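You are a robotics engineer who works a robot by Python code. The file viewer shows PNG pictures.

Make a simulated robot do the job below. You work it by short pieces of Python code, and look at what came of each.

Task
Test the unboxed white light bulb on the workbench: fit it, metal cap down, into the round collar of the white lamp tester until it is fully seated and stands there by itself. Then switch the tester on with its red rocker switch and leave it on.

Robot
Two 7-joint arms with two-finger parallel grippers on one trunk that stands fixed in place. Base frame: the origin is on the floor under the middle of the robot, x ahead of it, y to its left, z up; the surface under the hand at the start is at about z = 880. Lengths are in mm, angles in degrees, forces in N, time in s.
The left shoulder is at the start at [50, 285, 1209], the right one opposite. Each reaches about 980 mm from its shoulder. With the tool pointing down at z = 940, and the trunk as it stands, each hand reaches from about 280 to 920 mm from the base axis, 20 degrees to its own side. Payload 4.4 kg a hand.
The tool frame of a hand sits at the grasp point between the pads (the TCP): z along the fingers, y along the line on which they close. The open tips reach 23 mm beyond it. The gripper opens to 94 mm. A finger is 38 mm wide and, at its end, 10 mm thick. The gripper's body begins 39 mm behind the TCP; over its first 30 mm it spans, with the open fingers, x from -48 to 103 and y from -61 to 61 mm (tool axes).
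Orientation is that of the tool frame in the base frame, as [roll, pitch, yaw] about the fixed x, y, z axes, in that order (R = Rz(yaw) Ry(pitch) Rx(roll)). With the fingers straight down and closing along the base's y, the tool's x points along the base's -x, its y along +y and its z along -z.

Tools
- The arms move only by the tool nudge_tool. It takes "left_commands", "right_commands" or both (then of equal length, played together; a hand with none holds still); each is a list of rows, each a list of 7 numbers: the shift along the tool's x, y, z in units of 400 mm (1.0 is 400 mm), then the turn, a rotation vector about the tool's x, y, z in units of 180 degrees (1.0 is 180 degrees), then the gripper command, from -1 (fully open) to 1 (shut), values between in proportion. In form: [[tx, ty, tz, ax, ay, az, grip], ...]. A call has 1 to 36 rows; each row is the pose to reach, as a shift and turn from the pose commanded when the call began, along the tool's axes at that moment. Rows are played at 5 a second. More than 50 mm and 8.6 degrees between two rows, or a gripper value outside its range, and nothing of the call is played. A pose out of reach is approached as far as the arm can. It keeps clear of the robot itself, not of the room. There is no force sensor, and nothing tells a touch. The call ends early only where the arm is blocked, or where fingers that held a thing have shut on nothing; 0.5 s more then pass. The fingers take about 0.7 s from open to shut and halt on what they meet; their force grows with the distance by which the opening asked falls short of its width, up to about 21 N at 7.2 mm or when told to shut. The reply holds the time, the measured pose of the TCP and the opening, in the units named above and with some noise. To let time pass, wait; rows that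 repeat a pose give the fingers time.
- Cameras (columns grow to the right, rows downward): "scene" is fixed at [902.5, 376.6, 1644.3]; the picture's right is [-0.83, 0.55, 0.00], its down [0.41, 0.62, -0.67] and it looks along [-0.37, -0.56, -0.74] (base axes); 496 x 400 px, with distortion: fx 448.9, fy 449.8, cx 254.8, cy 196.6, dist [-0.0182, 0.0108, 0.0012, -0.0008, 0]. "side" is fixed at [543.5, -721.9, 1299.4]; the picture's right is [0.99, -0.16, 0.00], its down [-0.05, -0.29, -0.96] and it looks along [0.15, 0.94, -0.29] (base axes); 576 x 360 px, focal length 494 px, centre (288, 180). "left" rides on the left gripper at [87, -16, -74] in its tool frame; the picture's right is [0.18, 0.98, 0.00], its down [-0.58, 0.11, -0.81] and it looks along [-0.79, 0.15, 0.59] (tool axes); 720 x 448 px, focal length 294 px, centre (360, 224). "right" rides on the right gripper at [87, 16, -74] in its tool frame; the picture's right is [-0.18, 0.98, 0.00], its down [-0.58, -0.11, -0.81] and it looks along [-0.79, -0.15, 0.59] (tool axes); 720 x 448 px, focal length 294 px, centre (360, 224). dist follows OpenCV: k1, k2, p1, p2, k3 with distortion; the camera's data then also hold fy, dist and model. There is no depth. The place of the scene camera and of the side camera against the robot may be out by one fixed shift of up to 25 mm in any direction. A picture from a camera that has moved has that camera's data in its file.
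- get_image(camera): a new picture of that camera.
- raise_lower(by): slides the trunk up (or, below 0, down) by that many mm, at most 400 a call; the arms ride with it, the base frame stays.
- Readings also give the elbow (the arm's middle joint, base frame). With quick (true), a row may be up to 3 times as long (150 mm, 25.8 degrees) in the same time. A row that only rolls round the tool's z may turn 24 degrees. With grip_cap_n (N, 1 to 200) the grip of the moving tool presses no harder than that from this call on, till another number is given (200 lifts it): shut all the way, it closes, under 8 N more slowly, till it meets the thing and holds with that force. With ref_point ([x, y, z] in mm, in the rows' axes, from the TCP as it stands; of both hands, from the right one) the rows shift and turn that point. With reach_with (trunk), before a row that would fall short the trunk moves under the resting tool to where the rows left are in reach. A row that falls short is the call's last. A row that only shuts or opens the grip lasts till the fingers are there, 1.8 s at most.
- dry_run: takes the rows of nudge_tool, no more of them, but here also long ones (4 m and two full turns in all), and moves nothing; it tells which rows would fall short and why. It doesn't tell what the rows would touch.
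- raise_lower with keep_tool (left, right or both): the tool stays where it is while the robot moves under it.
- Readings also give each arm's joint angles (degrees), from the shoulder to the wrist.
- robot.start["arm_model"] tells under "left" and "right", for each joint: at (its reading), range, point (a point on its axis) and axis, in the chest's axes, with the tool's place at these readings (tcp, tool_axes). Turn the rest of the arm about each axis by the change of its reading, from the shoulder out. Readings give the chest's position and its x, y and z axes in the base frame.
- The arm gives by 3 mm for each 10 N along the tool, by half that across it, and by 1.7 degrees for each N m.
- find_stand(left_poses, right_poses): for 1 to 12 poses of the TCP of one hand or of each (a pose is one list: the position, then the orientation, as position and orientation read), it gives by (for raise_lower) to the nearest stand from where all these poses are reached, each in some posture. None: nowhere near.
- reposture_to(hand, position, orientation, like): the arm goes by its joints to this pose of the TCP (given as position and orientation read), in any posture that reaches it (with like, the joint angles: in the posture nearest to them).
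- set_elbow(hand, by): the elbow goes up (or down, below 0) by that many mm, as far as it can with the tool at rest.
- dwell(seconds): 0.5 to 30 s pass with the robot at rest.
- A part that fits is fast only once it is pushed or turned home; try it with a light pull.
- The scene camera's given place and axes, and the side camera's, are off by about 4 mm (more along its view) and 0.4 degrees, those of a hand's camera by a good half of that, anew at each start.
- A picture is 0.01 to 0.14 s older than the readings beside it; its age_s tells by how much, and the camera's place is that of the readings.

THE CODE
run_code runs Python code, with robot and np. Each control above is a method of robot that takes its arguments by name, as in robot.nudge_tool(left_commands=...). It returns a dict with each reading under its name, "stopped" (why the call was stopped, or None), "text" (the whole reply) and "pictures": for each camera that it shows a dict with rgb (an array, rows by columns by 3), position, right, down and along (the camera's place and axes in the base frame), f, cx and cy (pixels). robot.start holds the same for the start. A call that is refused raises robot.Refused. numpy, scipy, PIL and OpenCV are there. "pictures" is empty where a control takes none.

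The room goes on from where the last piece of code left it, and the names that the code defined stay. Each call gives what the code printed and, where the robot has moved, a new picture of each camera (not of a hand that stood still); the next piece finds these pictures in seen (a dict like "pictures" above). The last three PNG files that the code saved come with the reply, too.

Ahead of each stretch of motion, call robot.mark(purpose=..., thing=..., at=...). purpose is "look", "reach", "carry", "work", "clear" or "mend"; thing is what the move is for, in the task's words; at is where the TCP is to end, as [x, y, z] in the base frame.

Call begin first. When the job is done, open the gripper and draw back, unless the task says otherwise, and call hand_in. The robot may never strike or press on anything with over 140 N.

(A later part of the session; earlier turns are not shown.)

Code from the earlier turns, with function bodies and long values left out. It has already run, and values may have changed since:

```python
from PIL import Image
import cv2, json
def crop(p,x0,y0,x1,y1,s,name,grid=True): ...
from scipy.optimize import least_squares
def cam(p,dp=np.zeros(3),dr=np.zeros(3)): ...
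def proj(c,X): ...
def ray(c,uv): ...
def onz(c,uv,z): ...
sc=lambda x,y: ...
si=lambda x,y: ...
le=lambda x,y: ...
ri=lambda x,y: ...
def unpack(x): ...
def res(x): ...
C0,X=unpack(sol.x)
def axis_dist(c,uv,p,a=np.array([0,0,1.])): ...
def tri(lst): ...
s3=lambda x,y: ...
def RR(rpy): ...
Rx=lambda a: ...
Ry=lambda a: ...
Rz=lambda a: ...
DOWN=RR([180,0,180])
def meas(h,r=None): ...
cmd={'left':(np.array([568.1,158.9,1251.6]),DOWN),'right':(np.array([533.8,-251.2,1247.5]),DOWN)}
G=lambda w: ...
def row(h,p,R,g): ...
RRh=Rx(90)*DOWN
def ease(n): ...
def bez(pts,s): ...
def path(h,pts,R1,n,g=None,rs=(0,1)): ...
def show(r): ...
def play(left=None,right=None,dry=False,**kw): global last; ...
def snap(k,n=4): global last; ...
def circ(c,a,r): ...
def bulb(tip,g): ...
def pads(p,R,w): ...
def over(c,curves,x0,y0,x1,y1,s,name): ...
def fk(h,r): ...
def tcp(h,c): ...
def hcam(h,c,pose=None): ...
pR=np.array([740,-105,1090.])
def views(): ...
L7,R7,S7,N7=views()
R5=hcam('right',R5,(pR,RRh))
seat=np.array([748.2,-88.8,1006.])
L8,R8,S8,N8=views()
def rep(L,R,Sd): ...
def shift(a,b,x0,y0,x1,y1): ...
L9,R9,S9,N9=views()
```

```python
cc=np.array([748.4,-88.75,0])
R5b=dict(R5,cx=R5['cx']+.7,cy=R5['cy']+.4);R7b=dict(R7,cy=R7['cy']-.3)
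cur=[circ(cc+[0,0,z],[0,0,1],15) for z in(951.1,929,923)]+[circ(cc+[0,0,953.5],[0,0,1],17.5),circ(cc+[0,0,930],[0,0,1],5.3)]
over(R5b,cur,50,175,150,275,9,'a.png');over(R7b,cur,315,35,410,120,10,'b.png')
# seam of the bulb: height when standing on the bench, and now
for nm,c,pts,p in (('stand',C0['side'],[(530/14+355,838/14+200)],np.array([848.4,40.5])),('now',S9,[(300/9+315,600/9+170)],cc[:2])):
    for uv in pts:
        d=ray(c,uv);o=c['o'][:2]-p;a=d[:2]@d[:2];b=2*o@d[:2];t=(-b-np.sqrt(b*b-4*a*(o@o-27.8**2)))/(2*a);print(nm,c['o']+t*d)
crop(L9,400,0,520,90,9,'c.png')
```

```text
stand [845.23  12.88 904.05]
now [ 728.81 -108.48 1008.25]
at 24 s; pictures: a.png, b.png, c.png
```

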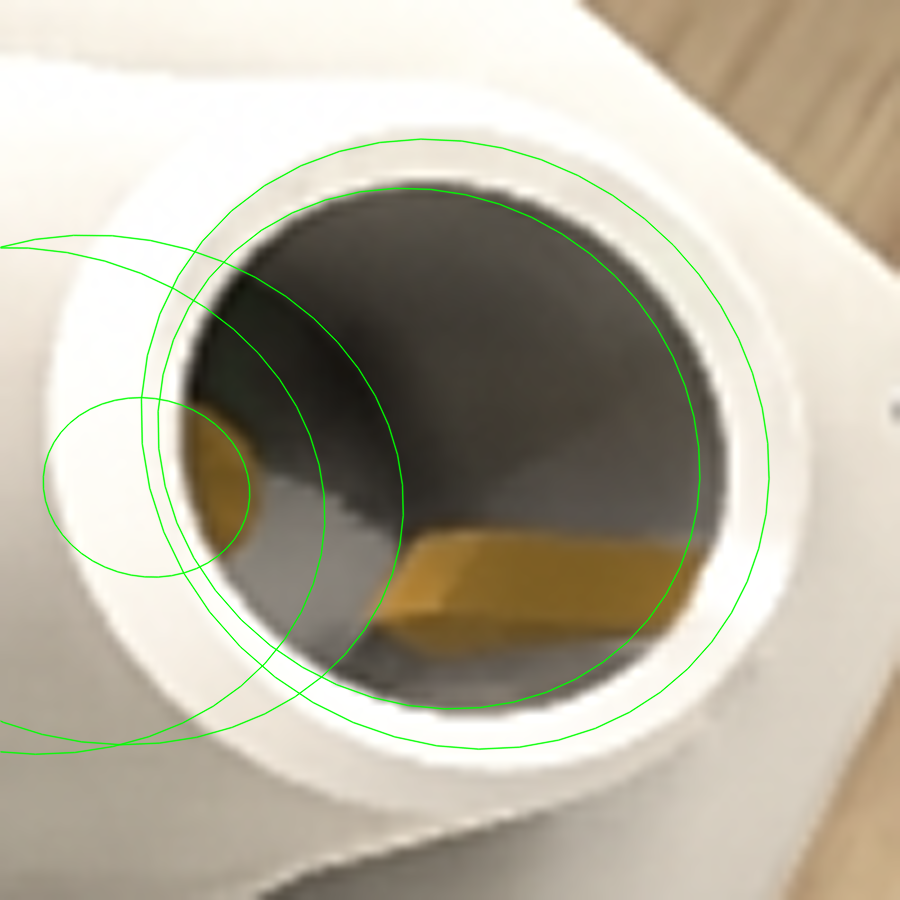

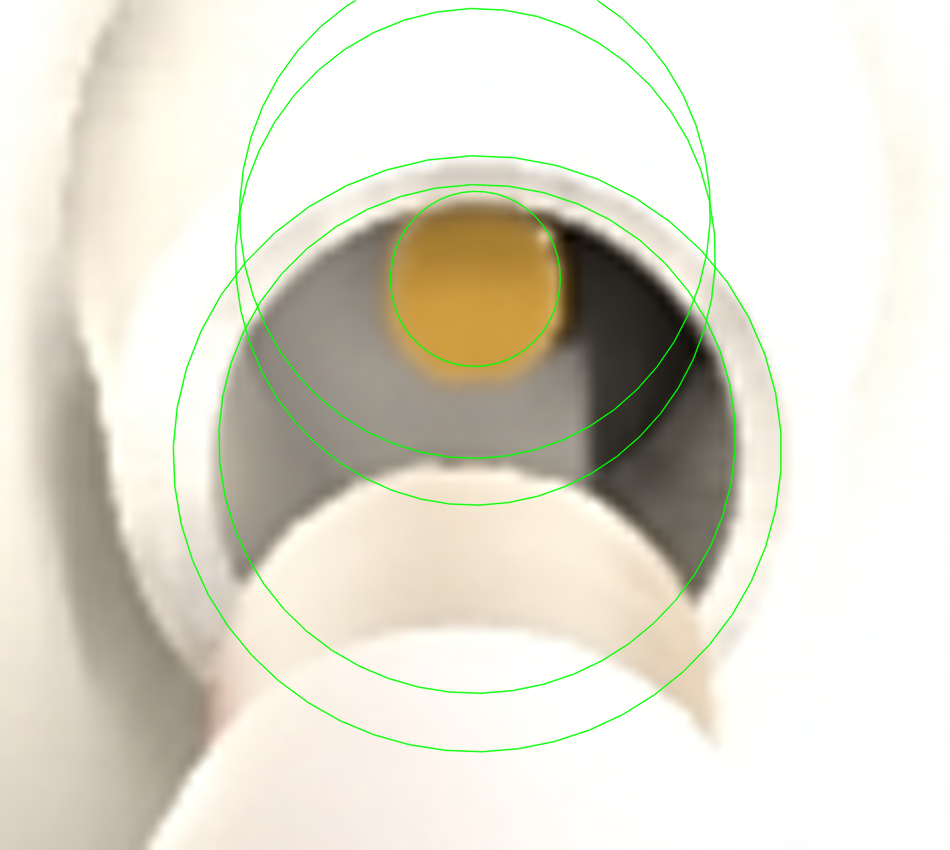

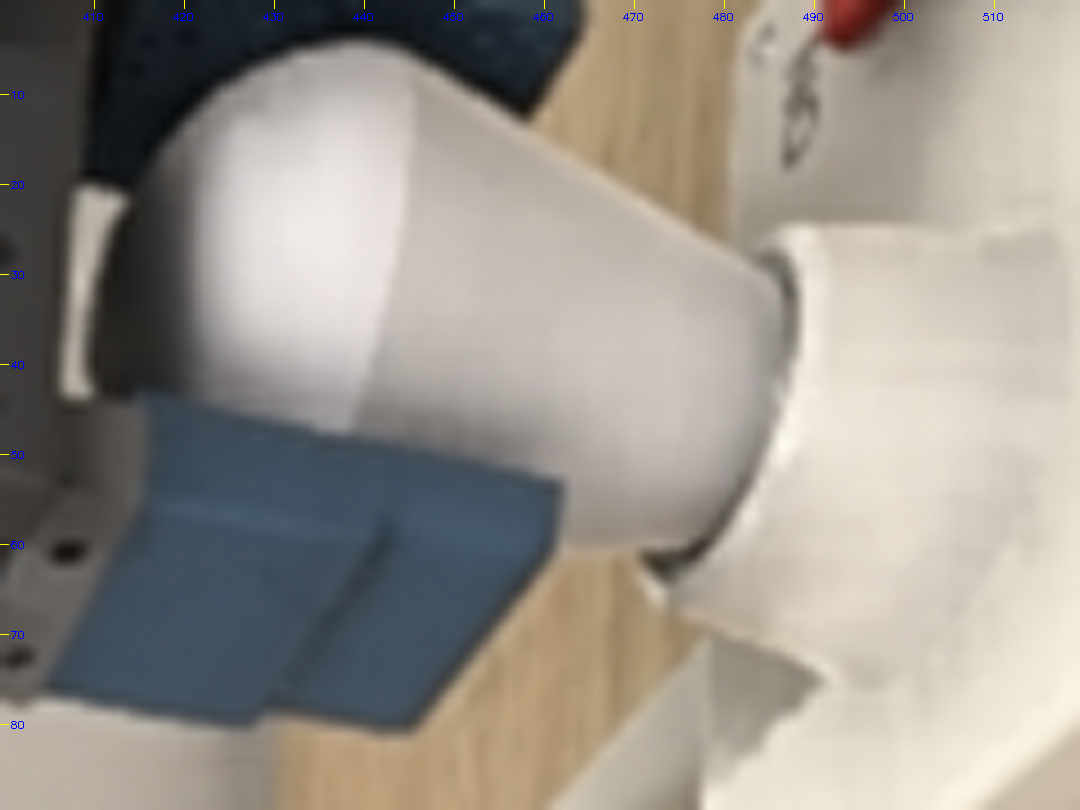

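```python
for (x,y),z in (((97,312),925.6),((238,277),925.6),((338,540),932.8),((208,566),932.8)): print(onz(R7,(x/5+200,y/5),z))
RS=Rx(30)*DOWN
edge=np.array([0,-9,22.5])
def tcp_for(z): return np.array([774.5,-169.3,z])-RS.apply(edge)
def box(lo,hi):
    return np.array(np.meshgrid(*[np.linspace(a,b,max(2,int((b-a)/3))) for a,b in zip(lo,hi)])).reshape(3,-1).T
def clear(p,R,g):
    w=(1-g)*47/2
    pts=np.r_[box([-19,w,-39],[19,w+14,23]),box([-19,-w-14,-39],[19,-w,23]),box([-48,-61,-110],[30,61,-39])]
    Q=p+R.apply(pts);rr=np.hypot(Q[:,0]-748.3,Q[:,1]+88.8)
    zs=np.linspace(923,1031,80);rs_=np.interp(zs,[923,953,954,1008,1016,1025,1031],[26,21,15,28.5,27,20,8])
    return np.min(np.hypot(np.maximum(rr[:,None]-rs_,0),Q[:,2:]-zs))
rel=seat+[0,0,.3]
robot.mark(purpose='clear',thing='white light bulb',at=(rel+[0,0,60]).tolist())
r=play(right=[(rel,DOWN,1.),(rel,DOWN,G(84))])
pp=tcp_for(948)
n=17
W=path('right',[rel+[0,0,70],rel+[0,0,125],pp+[0,-25,130],pp+[0,0,50],pp],RS,n,rs=(.2,.85))
W=[(p,R,float(np.interp(i,[6,12],[G(84),1]))) for i,(p,R,g) in enumerate(W)]
cl=[clear(*w) for w in W];cl2=[clear(W[i][0],W[i][1],W[max(i-3,0)][2]) for i in range(n)]
print(np.c_[[w[0] for w in W],cl,cl2]);print(clear(tcp_for(925),RS,1));print(play(right=W,dry=True))
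```

```text
[ 732.9  -178.65  925.6 ]
[ 732.31 -158.91  925.6 ]
[ 764.53 -159.09  932.8 ]
[ 764.9  -178.99  932.8 ]
stopped None clock 24.4 chest [-0.6, -0.6, 1209.1]
left [ 574.9  138.5 1098.2] [-90.2, 0.1, -149.9] w 93.5 err [-0.1 -1.5 -1.8] [0.22 0.01 0.1 ] [71.5, 55.9, -84.5, 117.9, -75.0, -4.2, -118.8] [289.3, 620.5, 1131.6]
right [ 748.7  -88.3 1005.2] [-179.9, 0.0, 179.8] w 84.0 err [ 0.5  0.5 -1.1] [-0.1  0.  -0.2] [89.9, 13.8, -96.4, 61.0, -86.9, 84.4, -132.8] [464.7, -365.6, 1209.0]
[[ 748.2   -88.8  1009.78   13.66   13.66]
 [ 748.21  -88.86 1019.44   13.62   13.62]
 [ 748.33  -89.33 1033.77   13.32   13.32]
 [ 748.78  -91.16 1050.66   17.35   17.35]
 [ 749.9   -95.66 1067.45   26.3    26.3 ]
 [ 752.01 -103.93 1081.22   36.34   36.34]
 [ 755.18 -116.09 1089.36   42.09   42.09]
 [ 759.19 -130.89 1090.14   43.42   44.79]
 [ 763.51 -146.05 1083.13   40.29   41.12]
 [ 767.52 -159.02 1069.29   34.85   33.73]
 [ 770.69 -168.04 1050.77   28.98   23.73]
 [ 772.8  -172.71 1030.34   28.26   15.03]
 [ 773.92 -174.03 1010.76   35.38   15.55]
 [ 774.37 -173.65  994.19   38.68   25.3 ]
 [ 774.49 -173.04  981.95   37.44   34.34]
 [ 774.5  -172.78  974.51   32.66   32.66]
 [ 774.5  -172.76  971.99   31.09   31.09]]
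22.723228752596427
every row is in reach
at 24 s; pictures: scene, right, side
```

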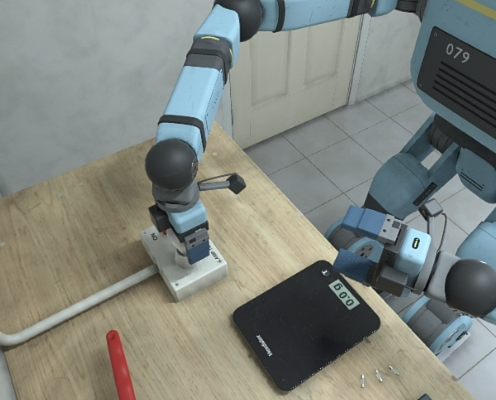

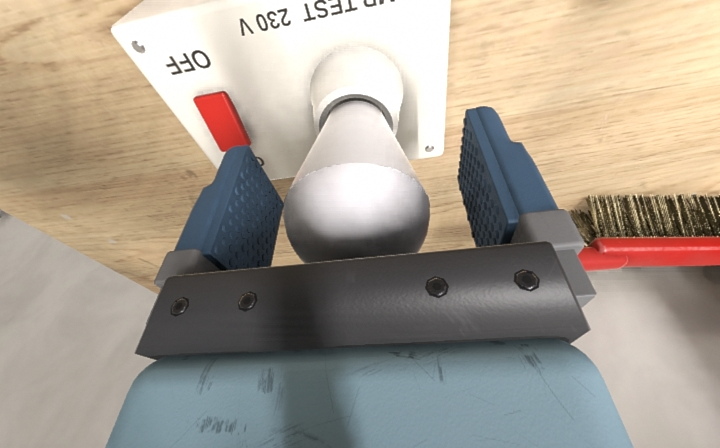

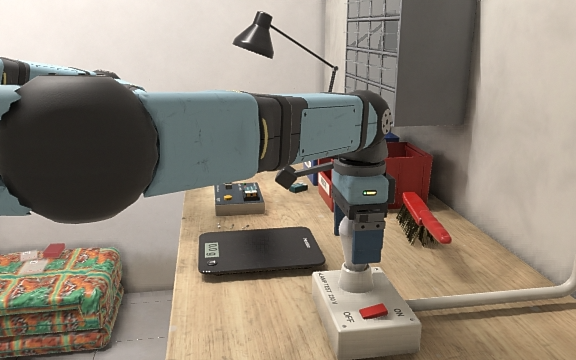

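```python
W=path('right',[rel+[0,0,70],rel+[0,0,115],pp+[0,-38,122],pp+[0,-5,50],pp],RS,n,rs=(.2,.85))
W=[(p,R,float(np.interp(i,[4,10],[G(84),1]))) for i,(p,R,g) in enumerate(W)]
cl=[clear(*w) for w in W];cl2=[clear(W[i][0],W[i][1],W[max(i-4,0)][2]) for i in range(n)]
print(np.round(cl),np.round(cl2))
if min(cl+cl2)>11:
    robot.mark(purpose='reach',thing='red rocker switch',at=pp.tolist())
    r=play(right=W)
L10,R10,S10,N10=views()
sw=np.array([[732.9,-178.65,925.6],[732.3,-158.9,925.6],[764.5,-159.1,932.8],[764.9,-179,932.8],[732.9,-178.65,925.6]])
p,R=cmd['right'];tipr=p+R.apply([[19,-10,23],[19,10,23],[-19,10,23],[-19,-10,23],[19,-10,23]])
cur=[sw,tipr,np.array([[756,-169.3,948],[756,-169.3,931]])]
over(L10,[],370,0,550,100,7,'a.png');over(R10,cur,220,0,520,240,4,'b.png');over(S10,cur+bulb([748.2,-89.8,928.3],[0,0,1])[4:],315,190,425,335,8,'c.png')
```

```text
[14. 14. 13. 16. 24. 28. 34. 37. 38. 38. 39. 38. 39. 41. 38. 33. 31.] [14. 14. 13. 16. 24. 32. 37. 39. 36. 31. 25. 22. 26. 34. 38. 33. 31.]
stopped None clock 28.0 chest [-0.5, -0.5, 1209.2]
left [ 575.   138.5 1098. ] [-90.2, 0.1, -149.9] w 93.5 err [ 0.  -1.5 -2. ] [0.22 0.01 0.1 ] [71.5, 55.9, -84.5, 117.9, -75.1, -4.2, -118.8] [289.3, 620.5, 1131.6]
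right [ 774.6 -172.2  970.5] [150.1, -0.2, -179.9] w 0.0 err [ 0.1   0.56 -1.49] [-0.1  0.2  0.1] [78.5, 26.1, -82.0, 59.3, -74.1, 72.1, -152.2] [430.8, -453.8, 1133.6]
at 28 s; pictures: scene, right, side, a.png, b.png, c.png
```

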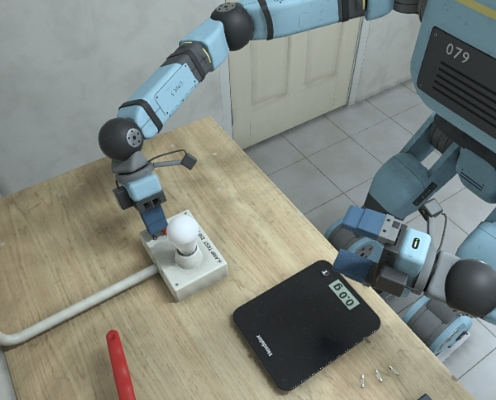

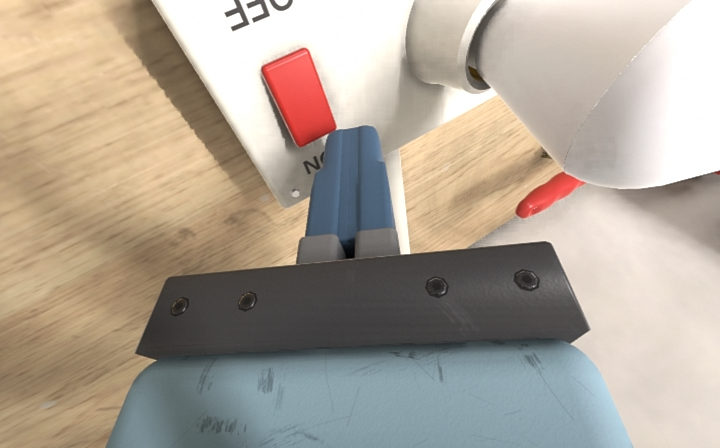

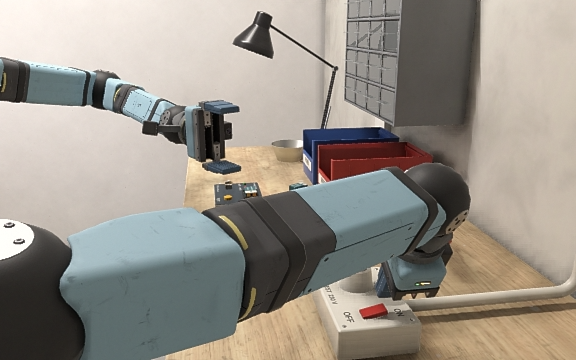

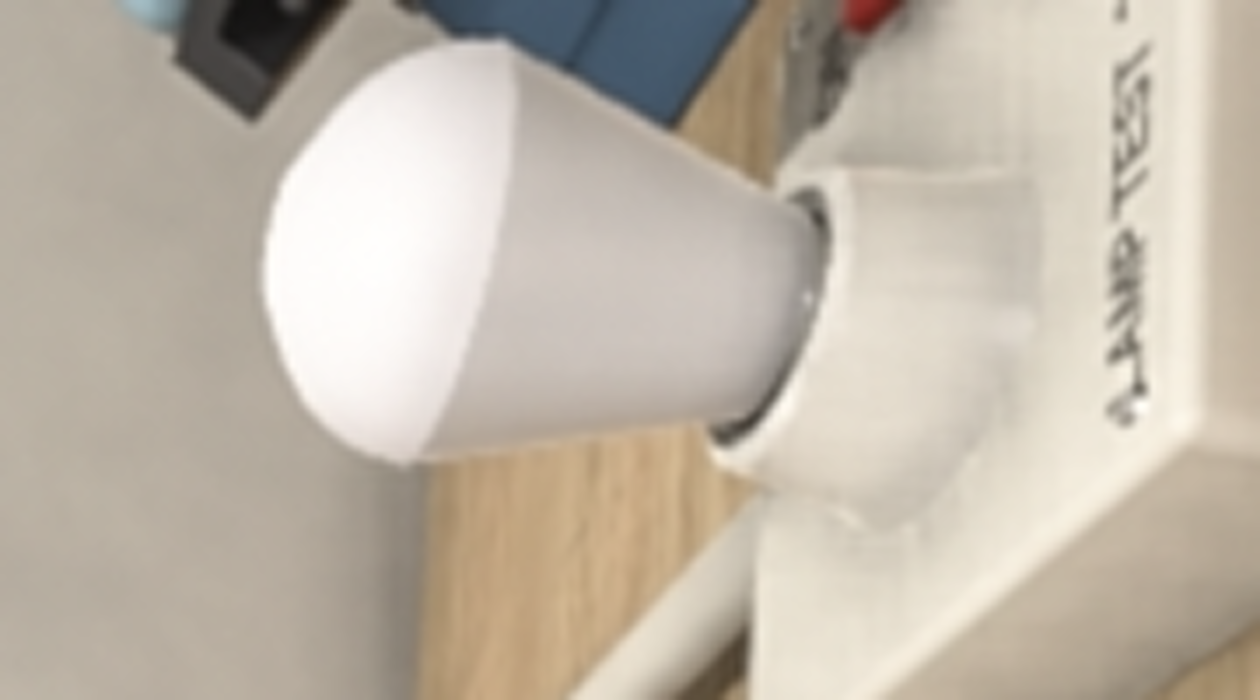

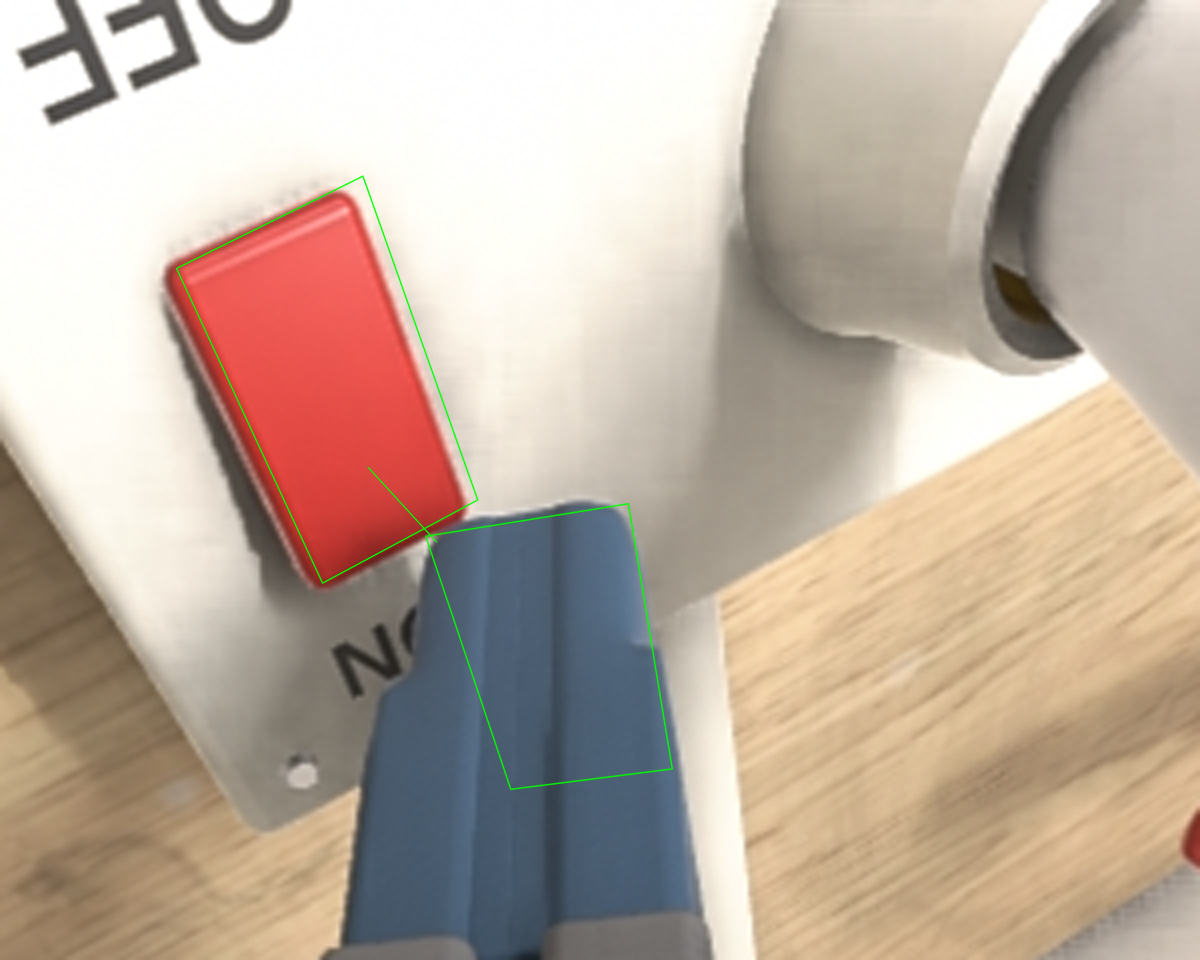

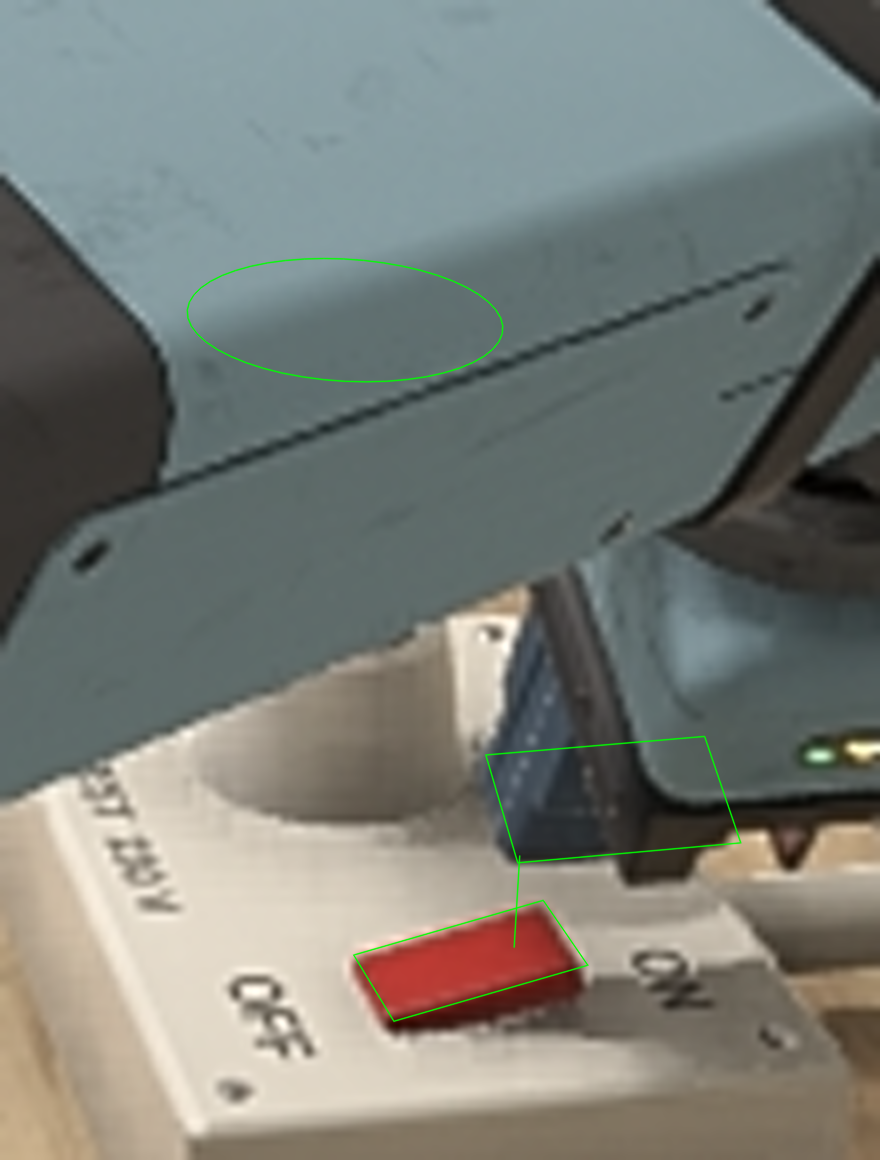

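```python
crop(R10,440,0,720,220,4,'a.png');crop(N10,155,205,215,280,14,'b.png');crop(L10,400,0,520,90,9,'c.png')
print(shift(L9,L10,492,0,560,75))
```

```text
(array([-0.19, -0.89]), 0.942)
at 28 s; pictures: a.png, b.png, c.png
```

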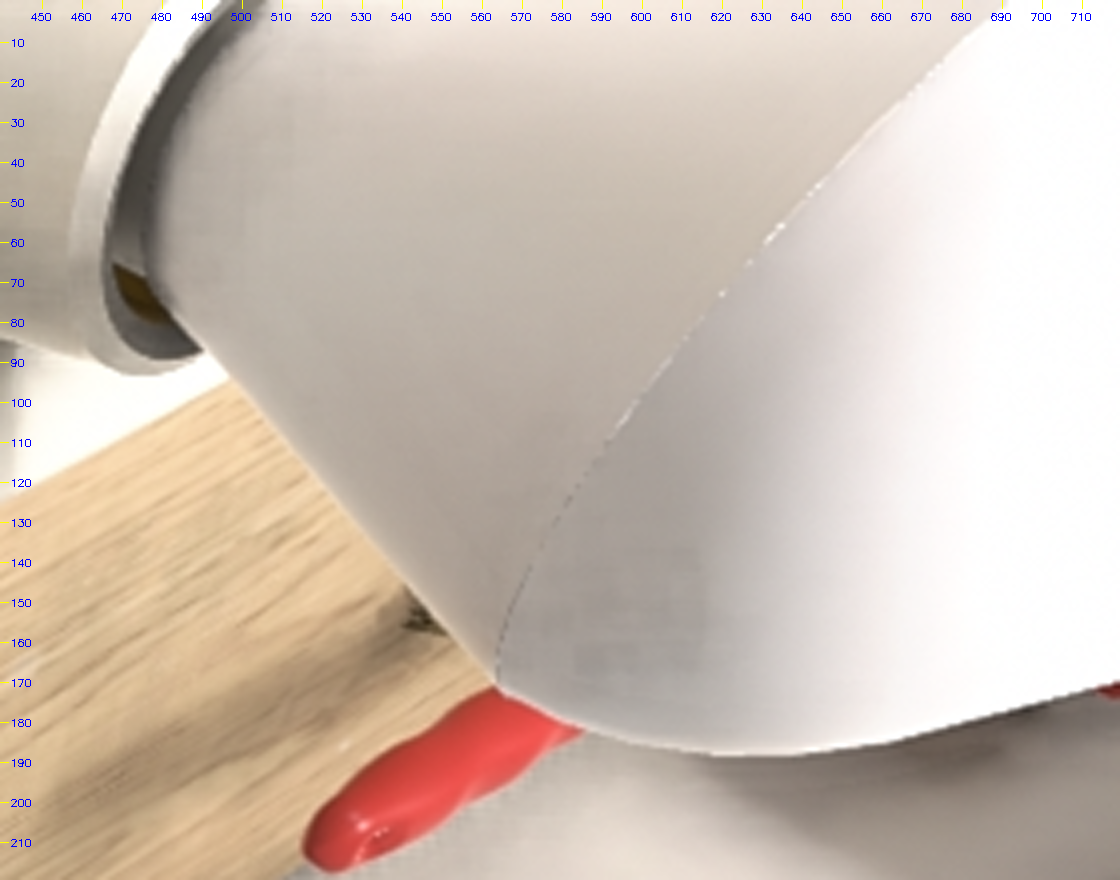

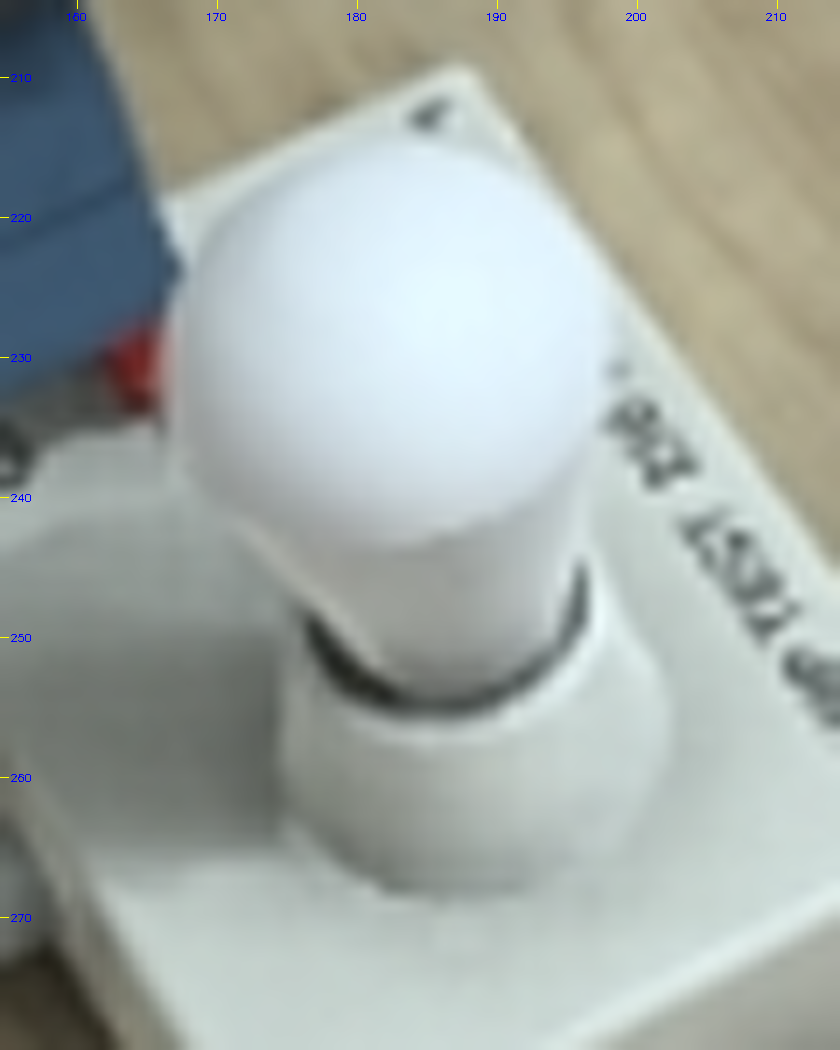

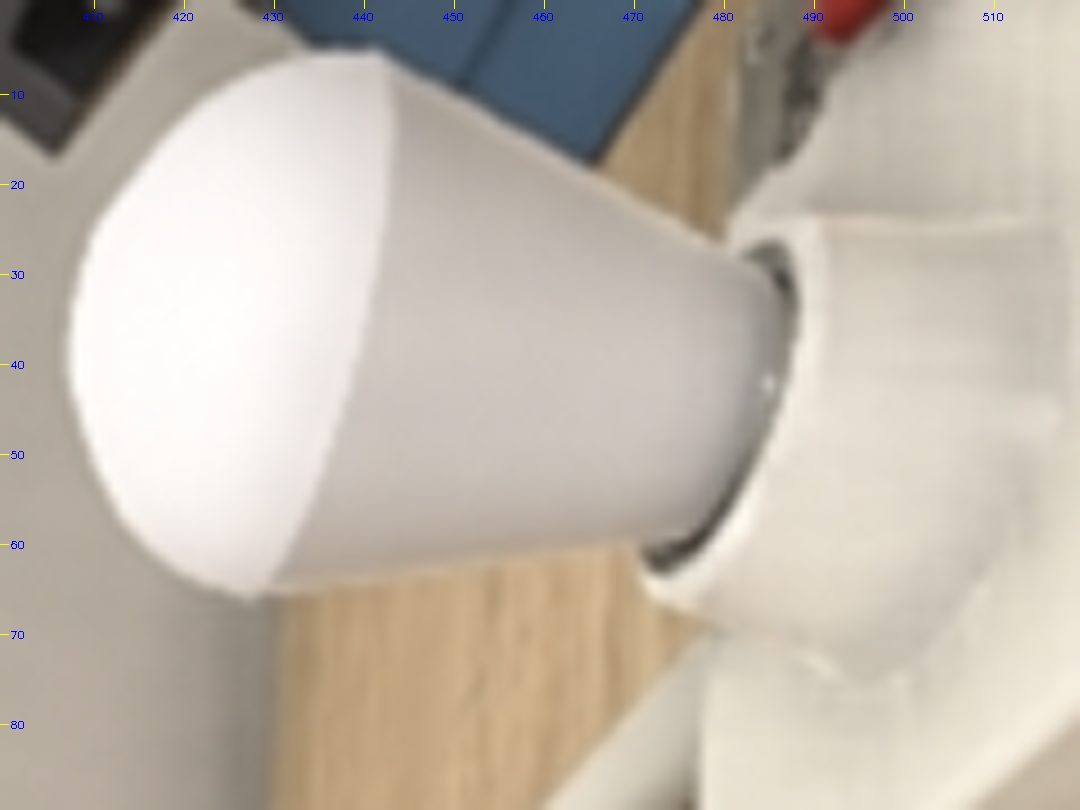

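```python
def fitseam(obs,tipxy):
    def f(x):
        c=x[:3];a=c-np.r_[tipxy,c[2]-80];a/=np.linalg.norm(a)
        u=np.cross(a,[1,0,0]);u/=np.linalg.norm(u);v=np.cross(a,u);t=np.linspace(0,2*np.pi,20000)[:,None]
        Q=c+28.2*(u*np.cos(t)+v*np.sin(t));out=[]
        for cm,pts,s in obs:
            d=c-cm['o'];d/=np.linalg.norm(d);uv=proj(cm,Q[(Q-c)@d<5])
            out+=[np.min(np.linalg.norm(uv-p,axis=1))/s for p in pts]
        return out
    s=least_squares(f,[750,-89,1008],diff_step=1e-4);return s.x,np.round(s.fun,1)
l9=lambda P_:[np.array(p)/9+[400,0] for p in P_]
L10b=dict(L10,cx=360-22/7,cy=224-12/7);L9b=dict(L10b,cx=L10b['cx']+.19,cy=L10b['cy']+.89)
R9b=hcam('right',R9,(np.array([748.3,-89.2,1006.5]),RR([-179.9,.3,179.8])));R10b=dict(R10,cx=360-2,cy=224+1.5)
print(fitseam([(L9b,l9([(415,100),(408,200),(385,300),(355,420)]),.5),(R9b,[np.array(p)/4+[260,20] for p in[(160,607),(250,558),(400,530),(540,548),(630,595)]],1.2)],[748.3,-89]))
print(fitseam([(L10b,l9([(393,100),(388,200),(372,300),(343,420),(310,500),(270,585)]),.5),(R10b,[np.array(p)/4+[440,0] for p in[(500,660),(530,570),(620,422),(775,232),(940,58)]],2.),(dict(N10,cx=N10['cx']+.25,cy=N10['cy']+.6),[np.array(p)/14+[155,205] for p in[(380,548),(500,518),(590,425),(165,370)]],.5)],[748,-89]))
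```

```text
(array([ 748.08,  -89.08, 1007.81]), array([0.7, 0. , 0.9, 0.4, 0.4, 0.5, 0.4, 0.3, 0.2]))
(array([ 749.95,  -88.33, 1008.56]), array([1. , 0.2, 0.3, 0.9, 0.2, 1.6, 0.2, 0.1, 0.3, 1. , 0.9, 1.5, 1. , 1.7, 0.9]))
at 28 s; pictures: none, as the robot has not moved
```

```python
pr=tcp_for(925.6)+[.7,-.4,0]
robot.mark(purpose='work',thing='red rocker switch',at=pr.tolist())
r=play(right=path('right',[pr],RS,6))
L11,R11,S11,N11=views()
over(L11,[],370,0,550,100,7,'a.png');over(R11,[sw],220,0,520,240,4,'b.png');over(S11,[sw],315,250,425,335,8,'c.png')
```

```text
stopped None clock 29.5 chest [0.3, -0.7, 1210.0]
left [ 575.1  139.3 1099.3] [-90.1, 0.2, -149.8] w 93.5 err [ 0.1 -0.7 -0.7] [ 0.19 -0.12  0.2 ] [71.4, 55.9, -84.5, 117.9, -75.1, -4.2, -118.8] [289.3, 620.5, 1131.6]
right [ 775.3 -173.5  952.1] [149.8, -0.1, -180.0] w 0.0 err [ 0.1  -0.34  2.51] [ 0.2  0.1 -0. ] [77.0, 25.9, -81.9, 58.4, -74.3, 70.9, -153.5] [426.3, -451.0, 1123.0]
at 29 s; pictures: scene, right, side, a.png, b.png, c.png
```

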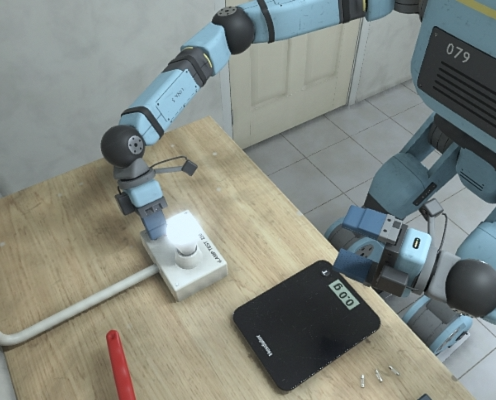

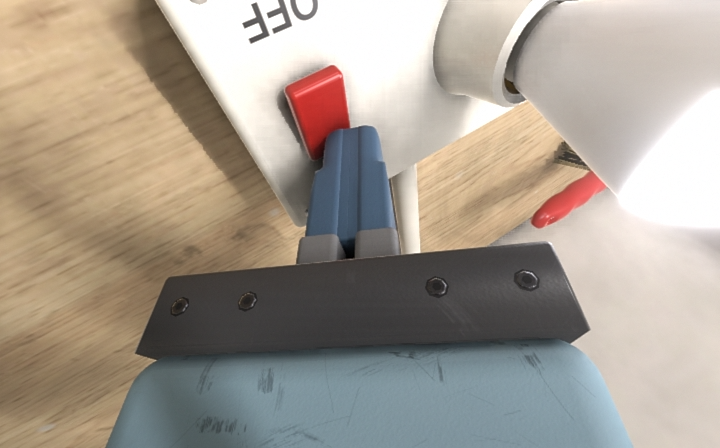

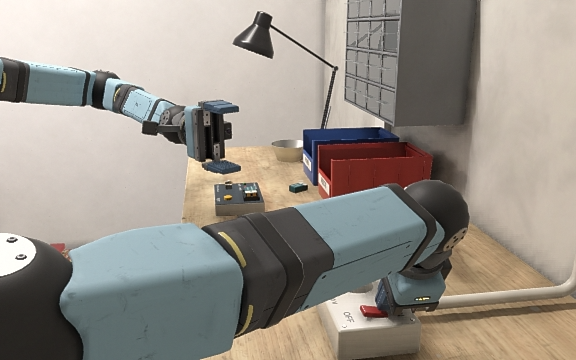

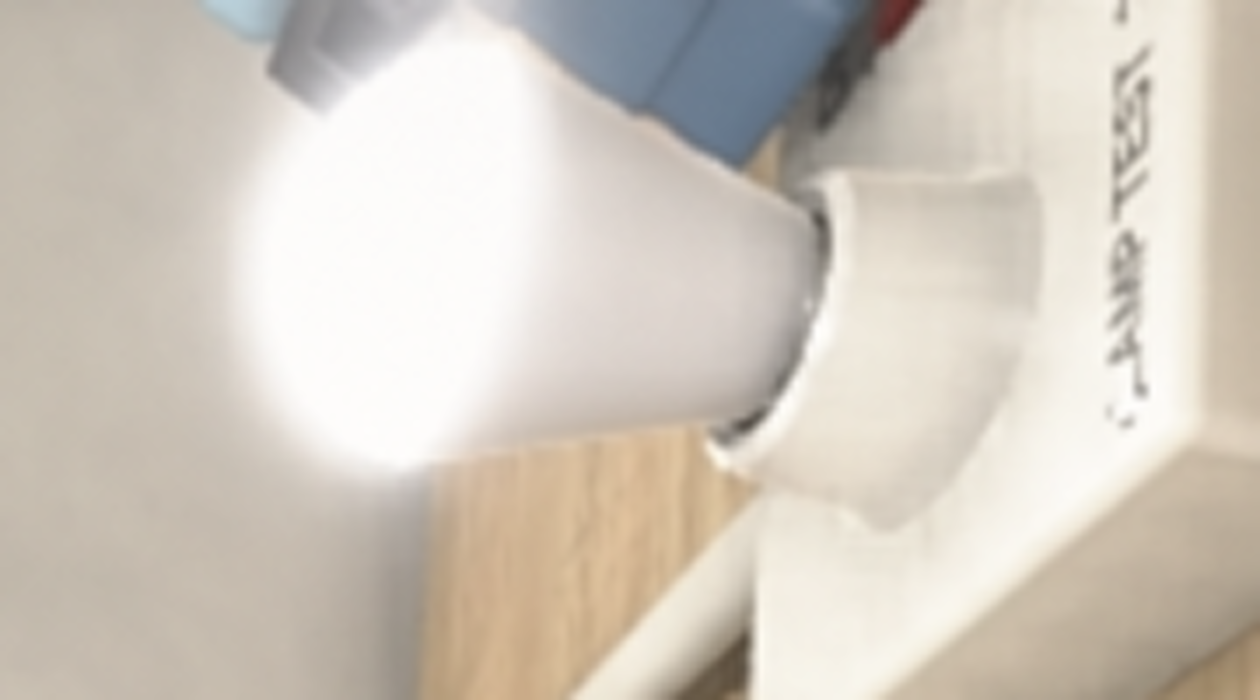

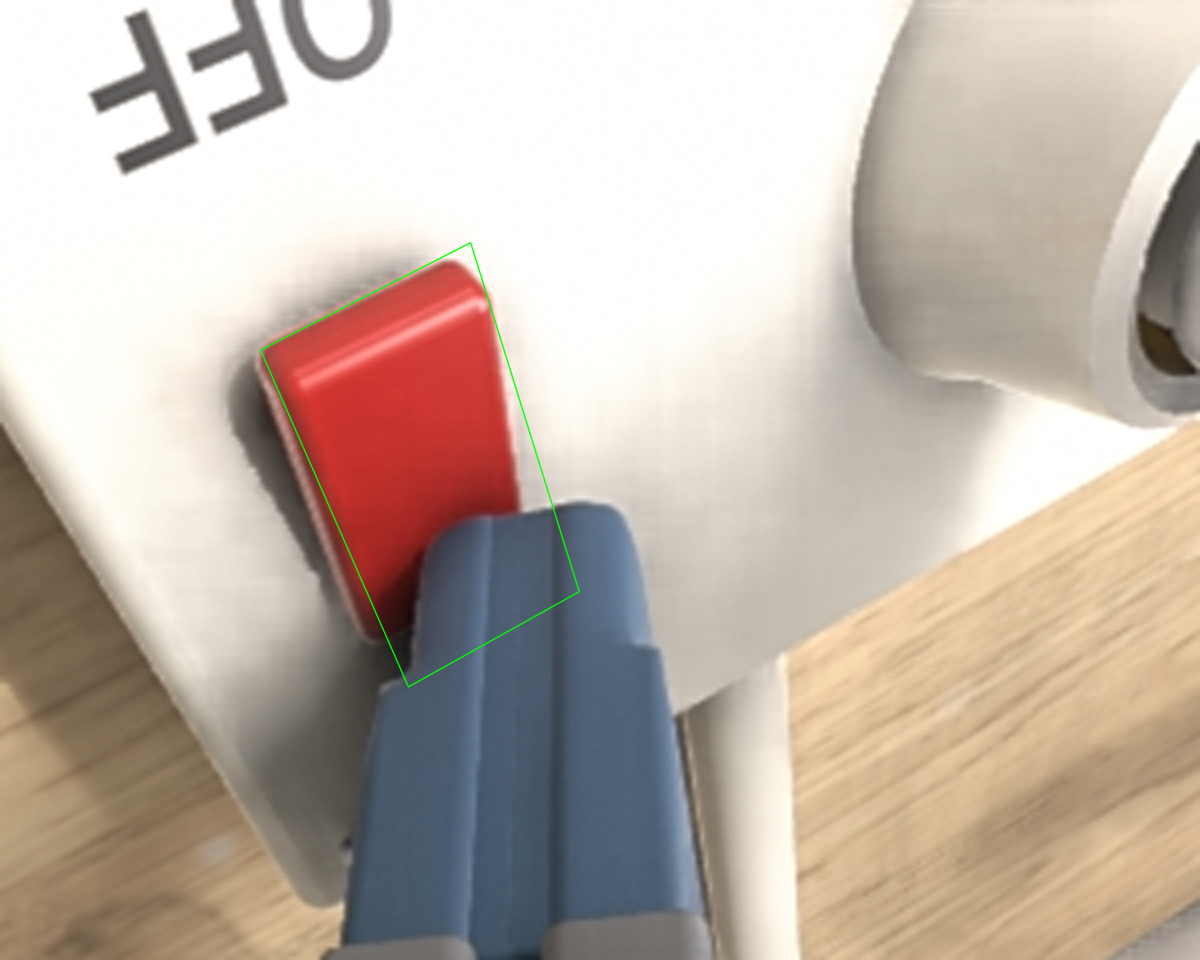

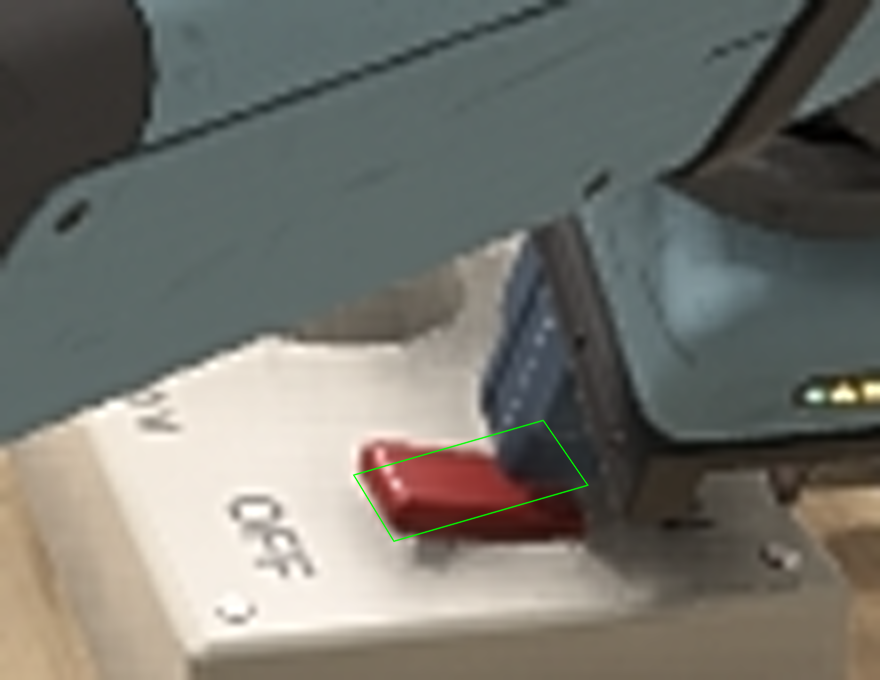

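```python
end=np.array([680,-265,1120.]);RE=Rx(10)*DOWN
W=path('right',[pr-RS.apply([0,0,110]),end],RE,12,rs=(.3,1))
W=[(p,R,float(np.interp(i,[4,9],[1,-1]))) for i,(p,R,g) in enumerate(W)]
cl=[clear(*w) for w in W];print(np.round(cl));t=play(right=W,dry=True)
if min(cl)>15 and 'every row' in t:
    robot.mark(purpose='clear',thing='red rocker switch',at=end.tolist())
    r=play(right=W)
L12,R12,S12,N12=views()
over(S12,[],300,185,470,360,6,'a.png')
Image.fromarray(np.hstack([C0['scene']['rgb'],N12['rgb']])).resize((1488,600)).save('b.png')
```

```text
[ 26.  34.  49.  63.  72.  78.  88.  99. 110. 119. 128. 132.]
stopped None clock 32.1 chest [0.8, -1.0, 1210.4]
left [ 575.6  139.  1099.1] [-90.1, 0.1, -149.8] w 93.5 err [ 0.6 -1.  -0.9] [ 0.14 -0.04  0.2 ] [71.3, 55.9, -84.3, 117.9, -75.2, -4.2, -118.7] [288.1, 620.8, 1132.6]
right [ 680.3 -265.6 1119.4] [170.0, 0.0, -180.0] w 93.7 err [ 0.3 -0.6 -0.6] [-0. -0.  0.] [94.7, 41.8, -87.5, 84.6, -79.7, 89.1, -136.6] [375.0, -550.9, 1234.5]
at 32 s; pictures: scene, right, side, a.png, b.png
```

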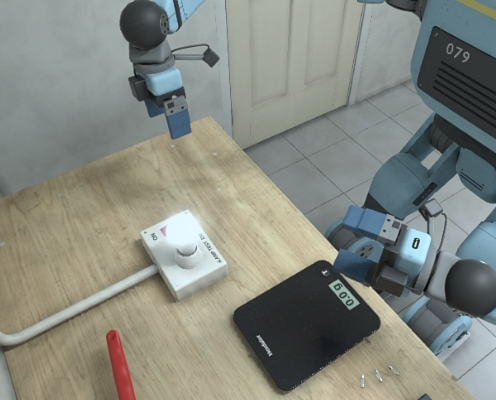

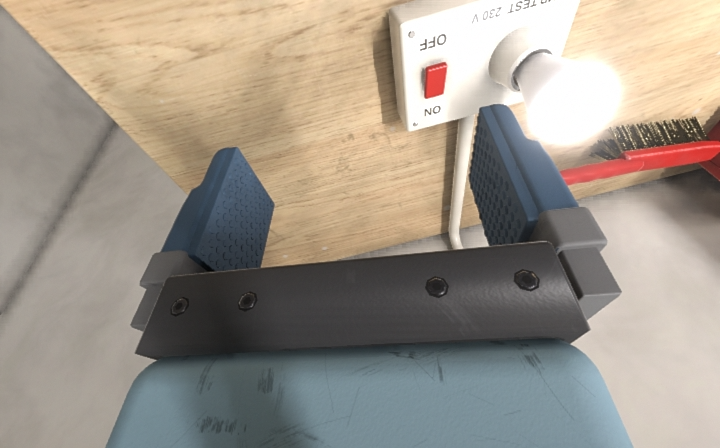

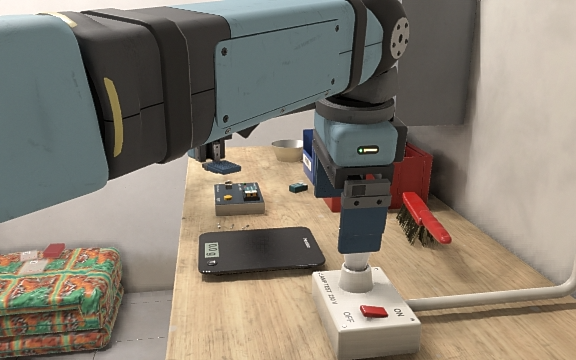

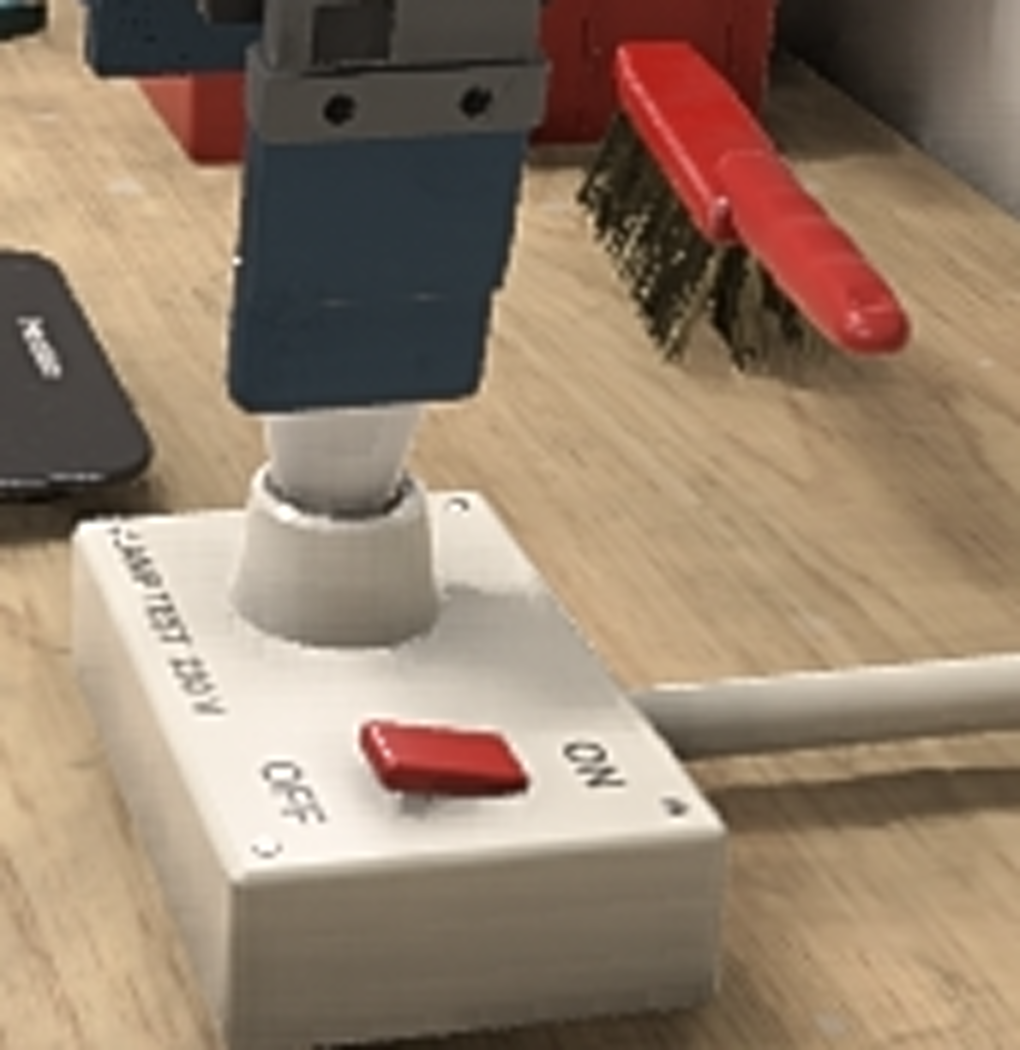

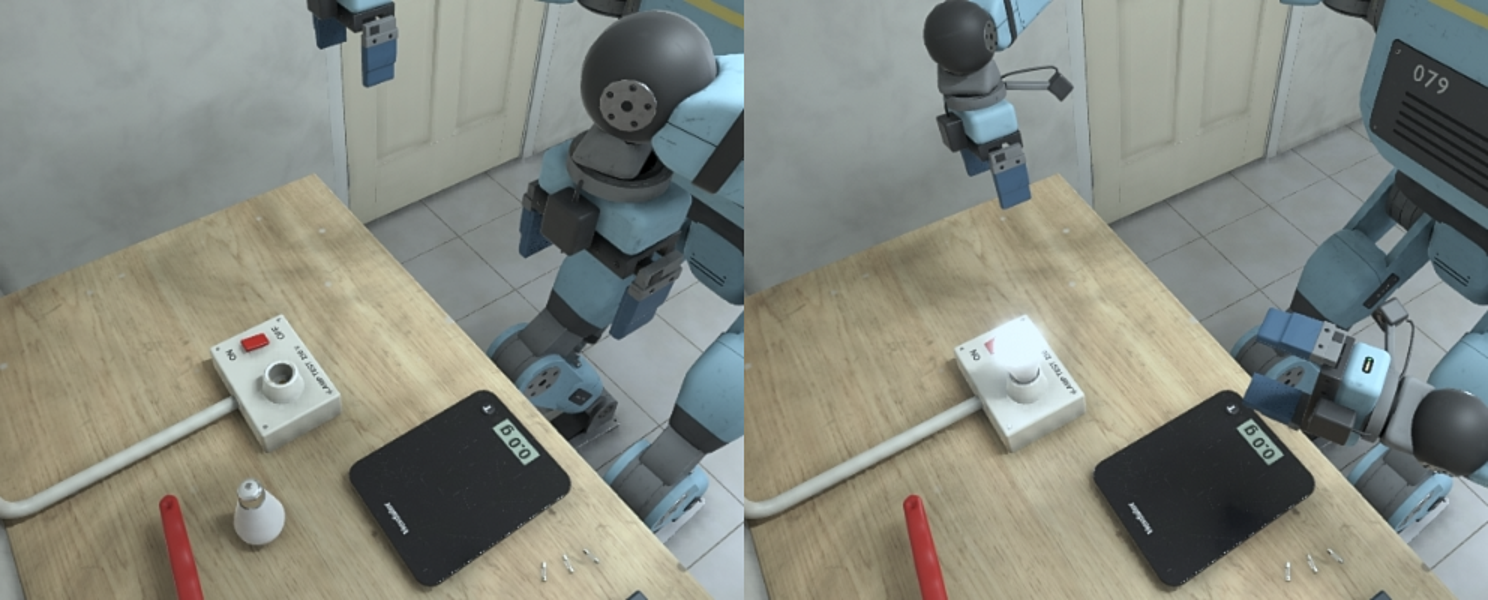

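Request:
hand_in()

```text
Handed in.
```

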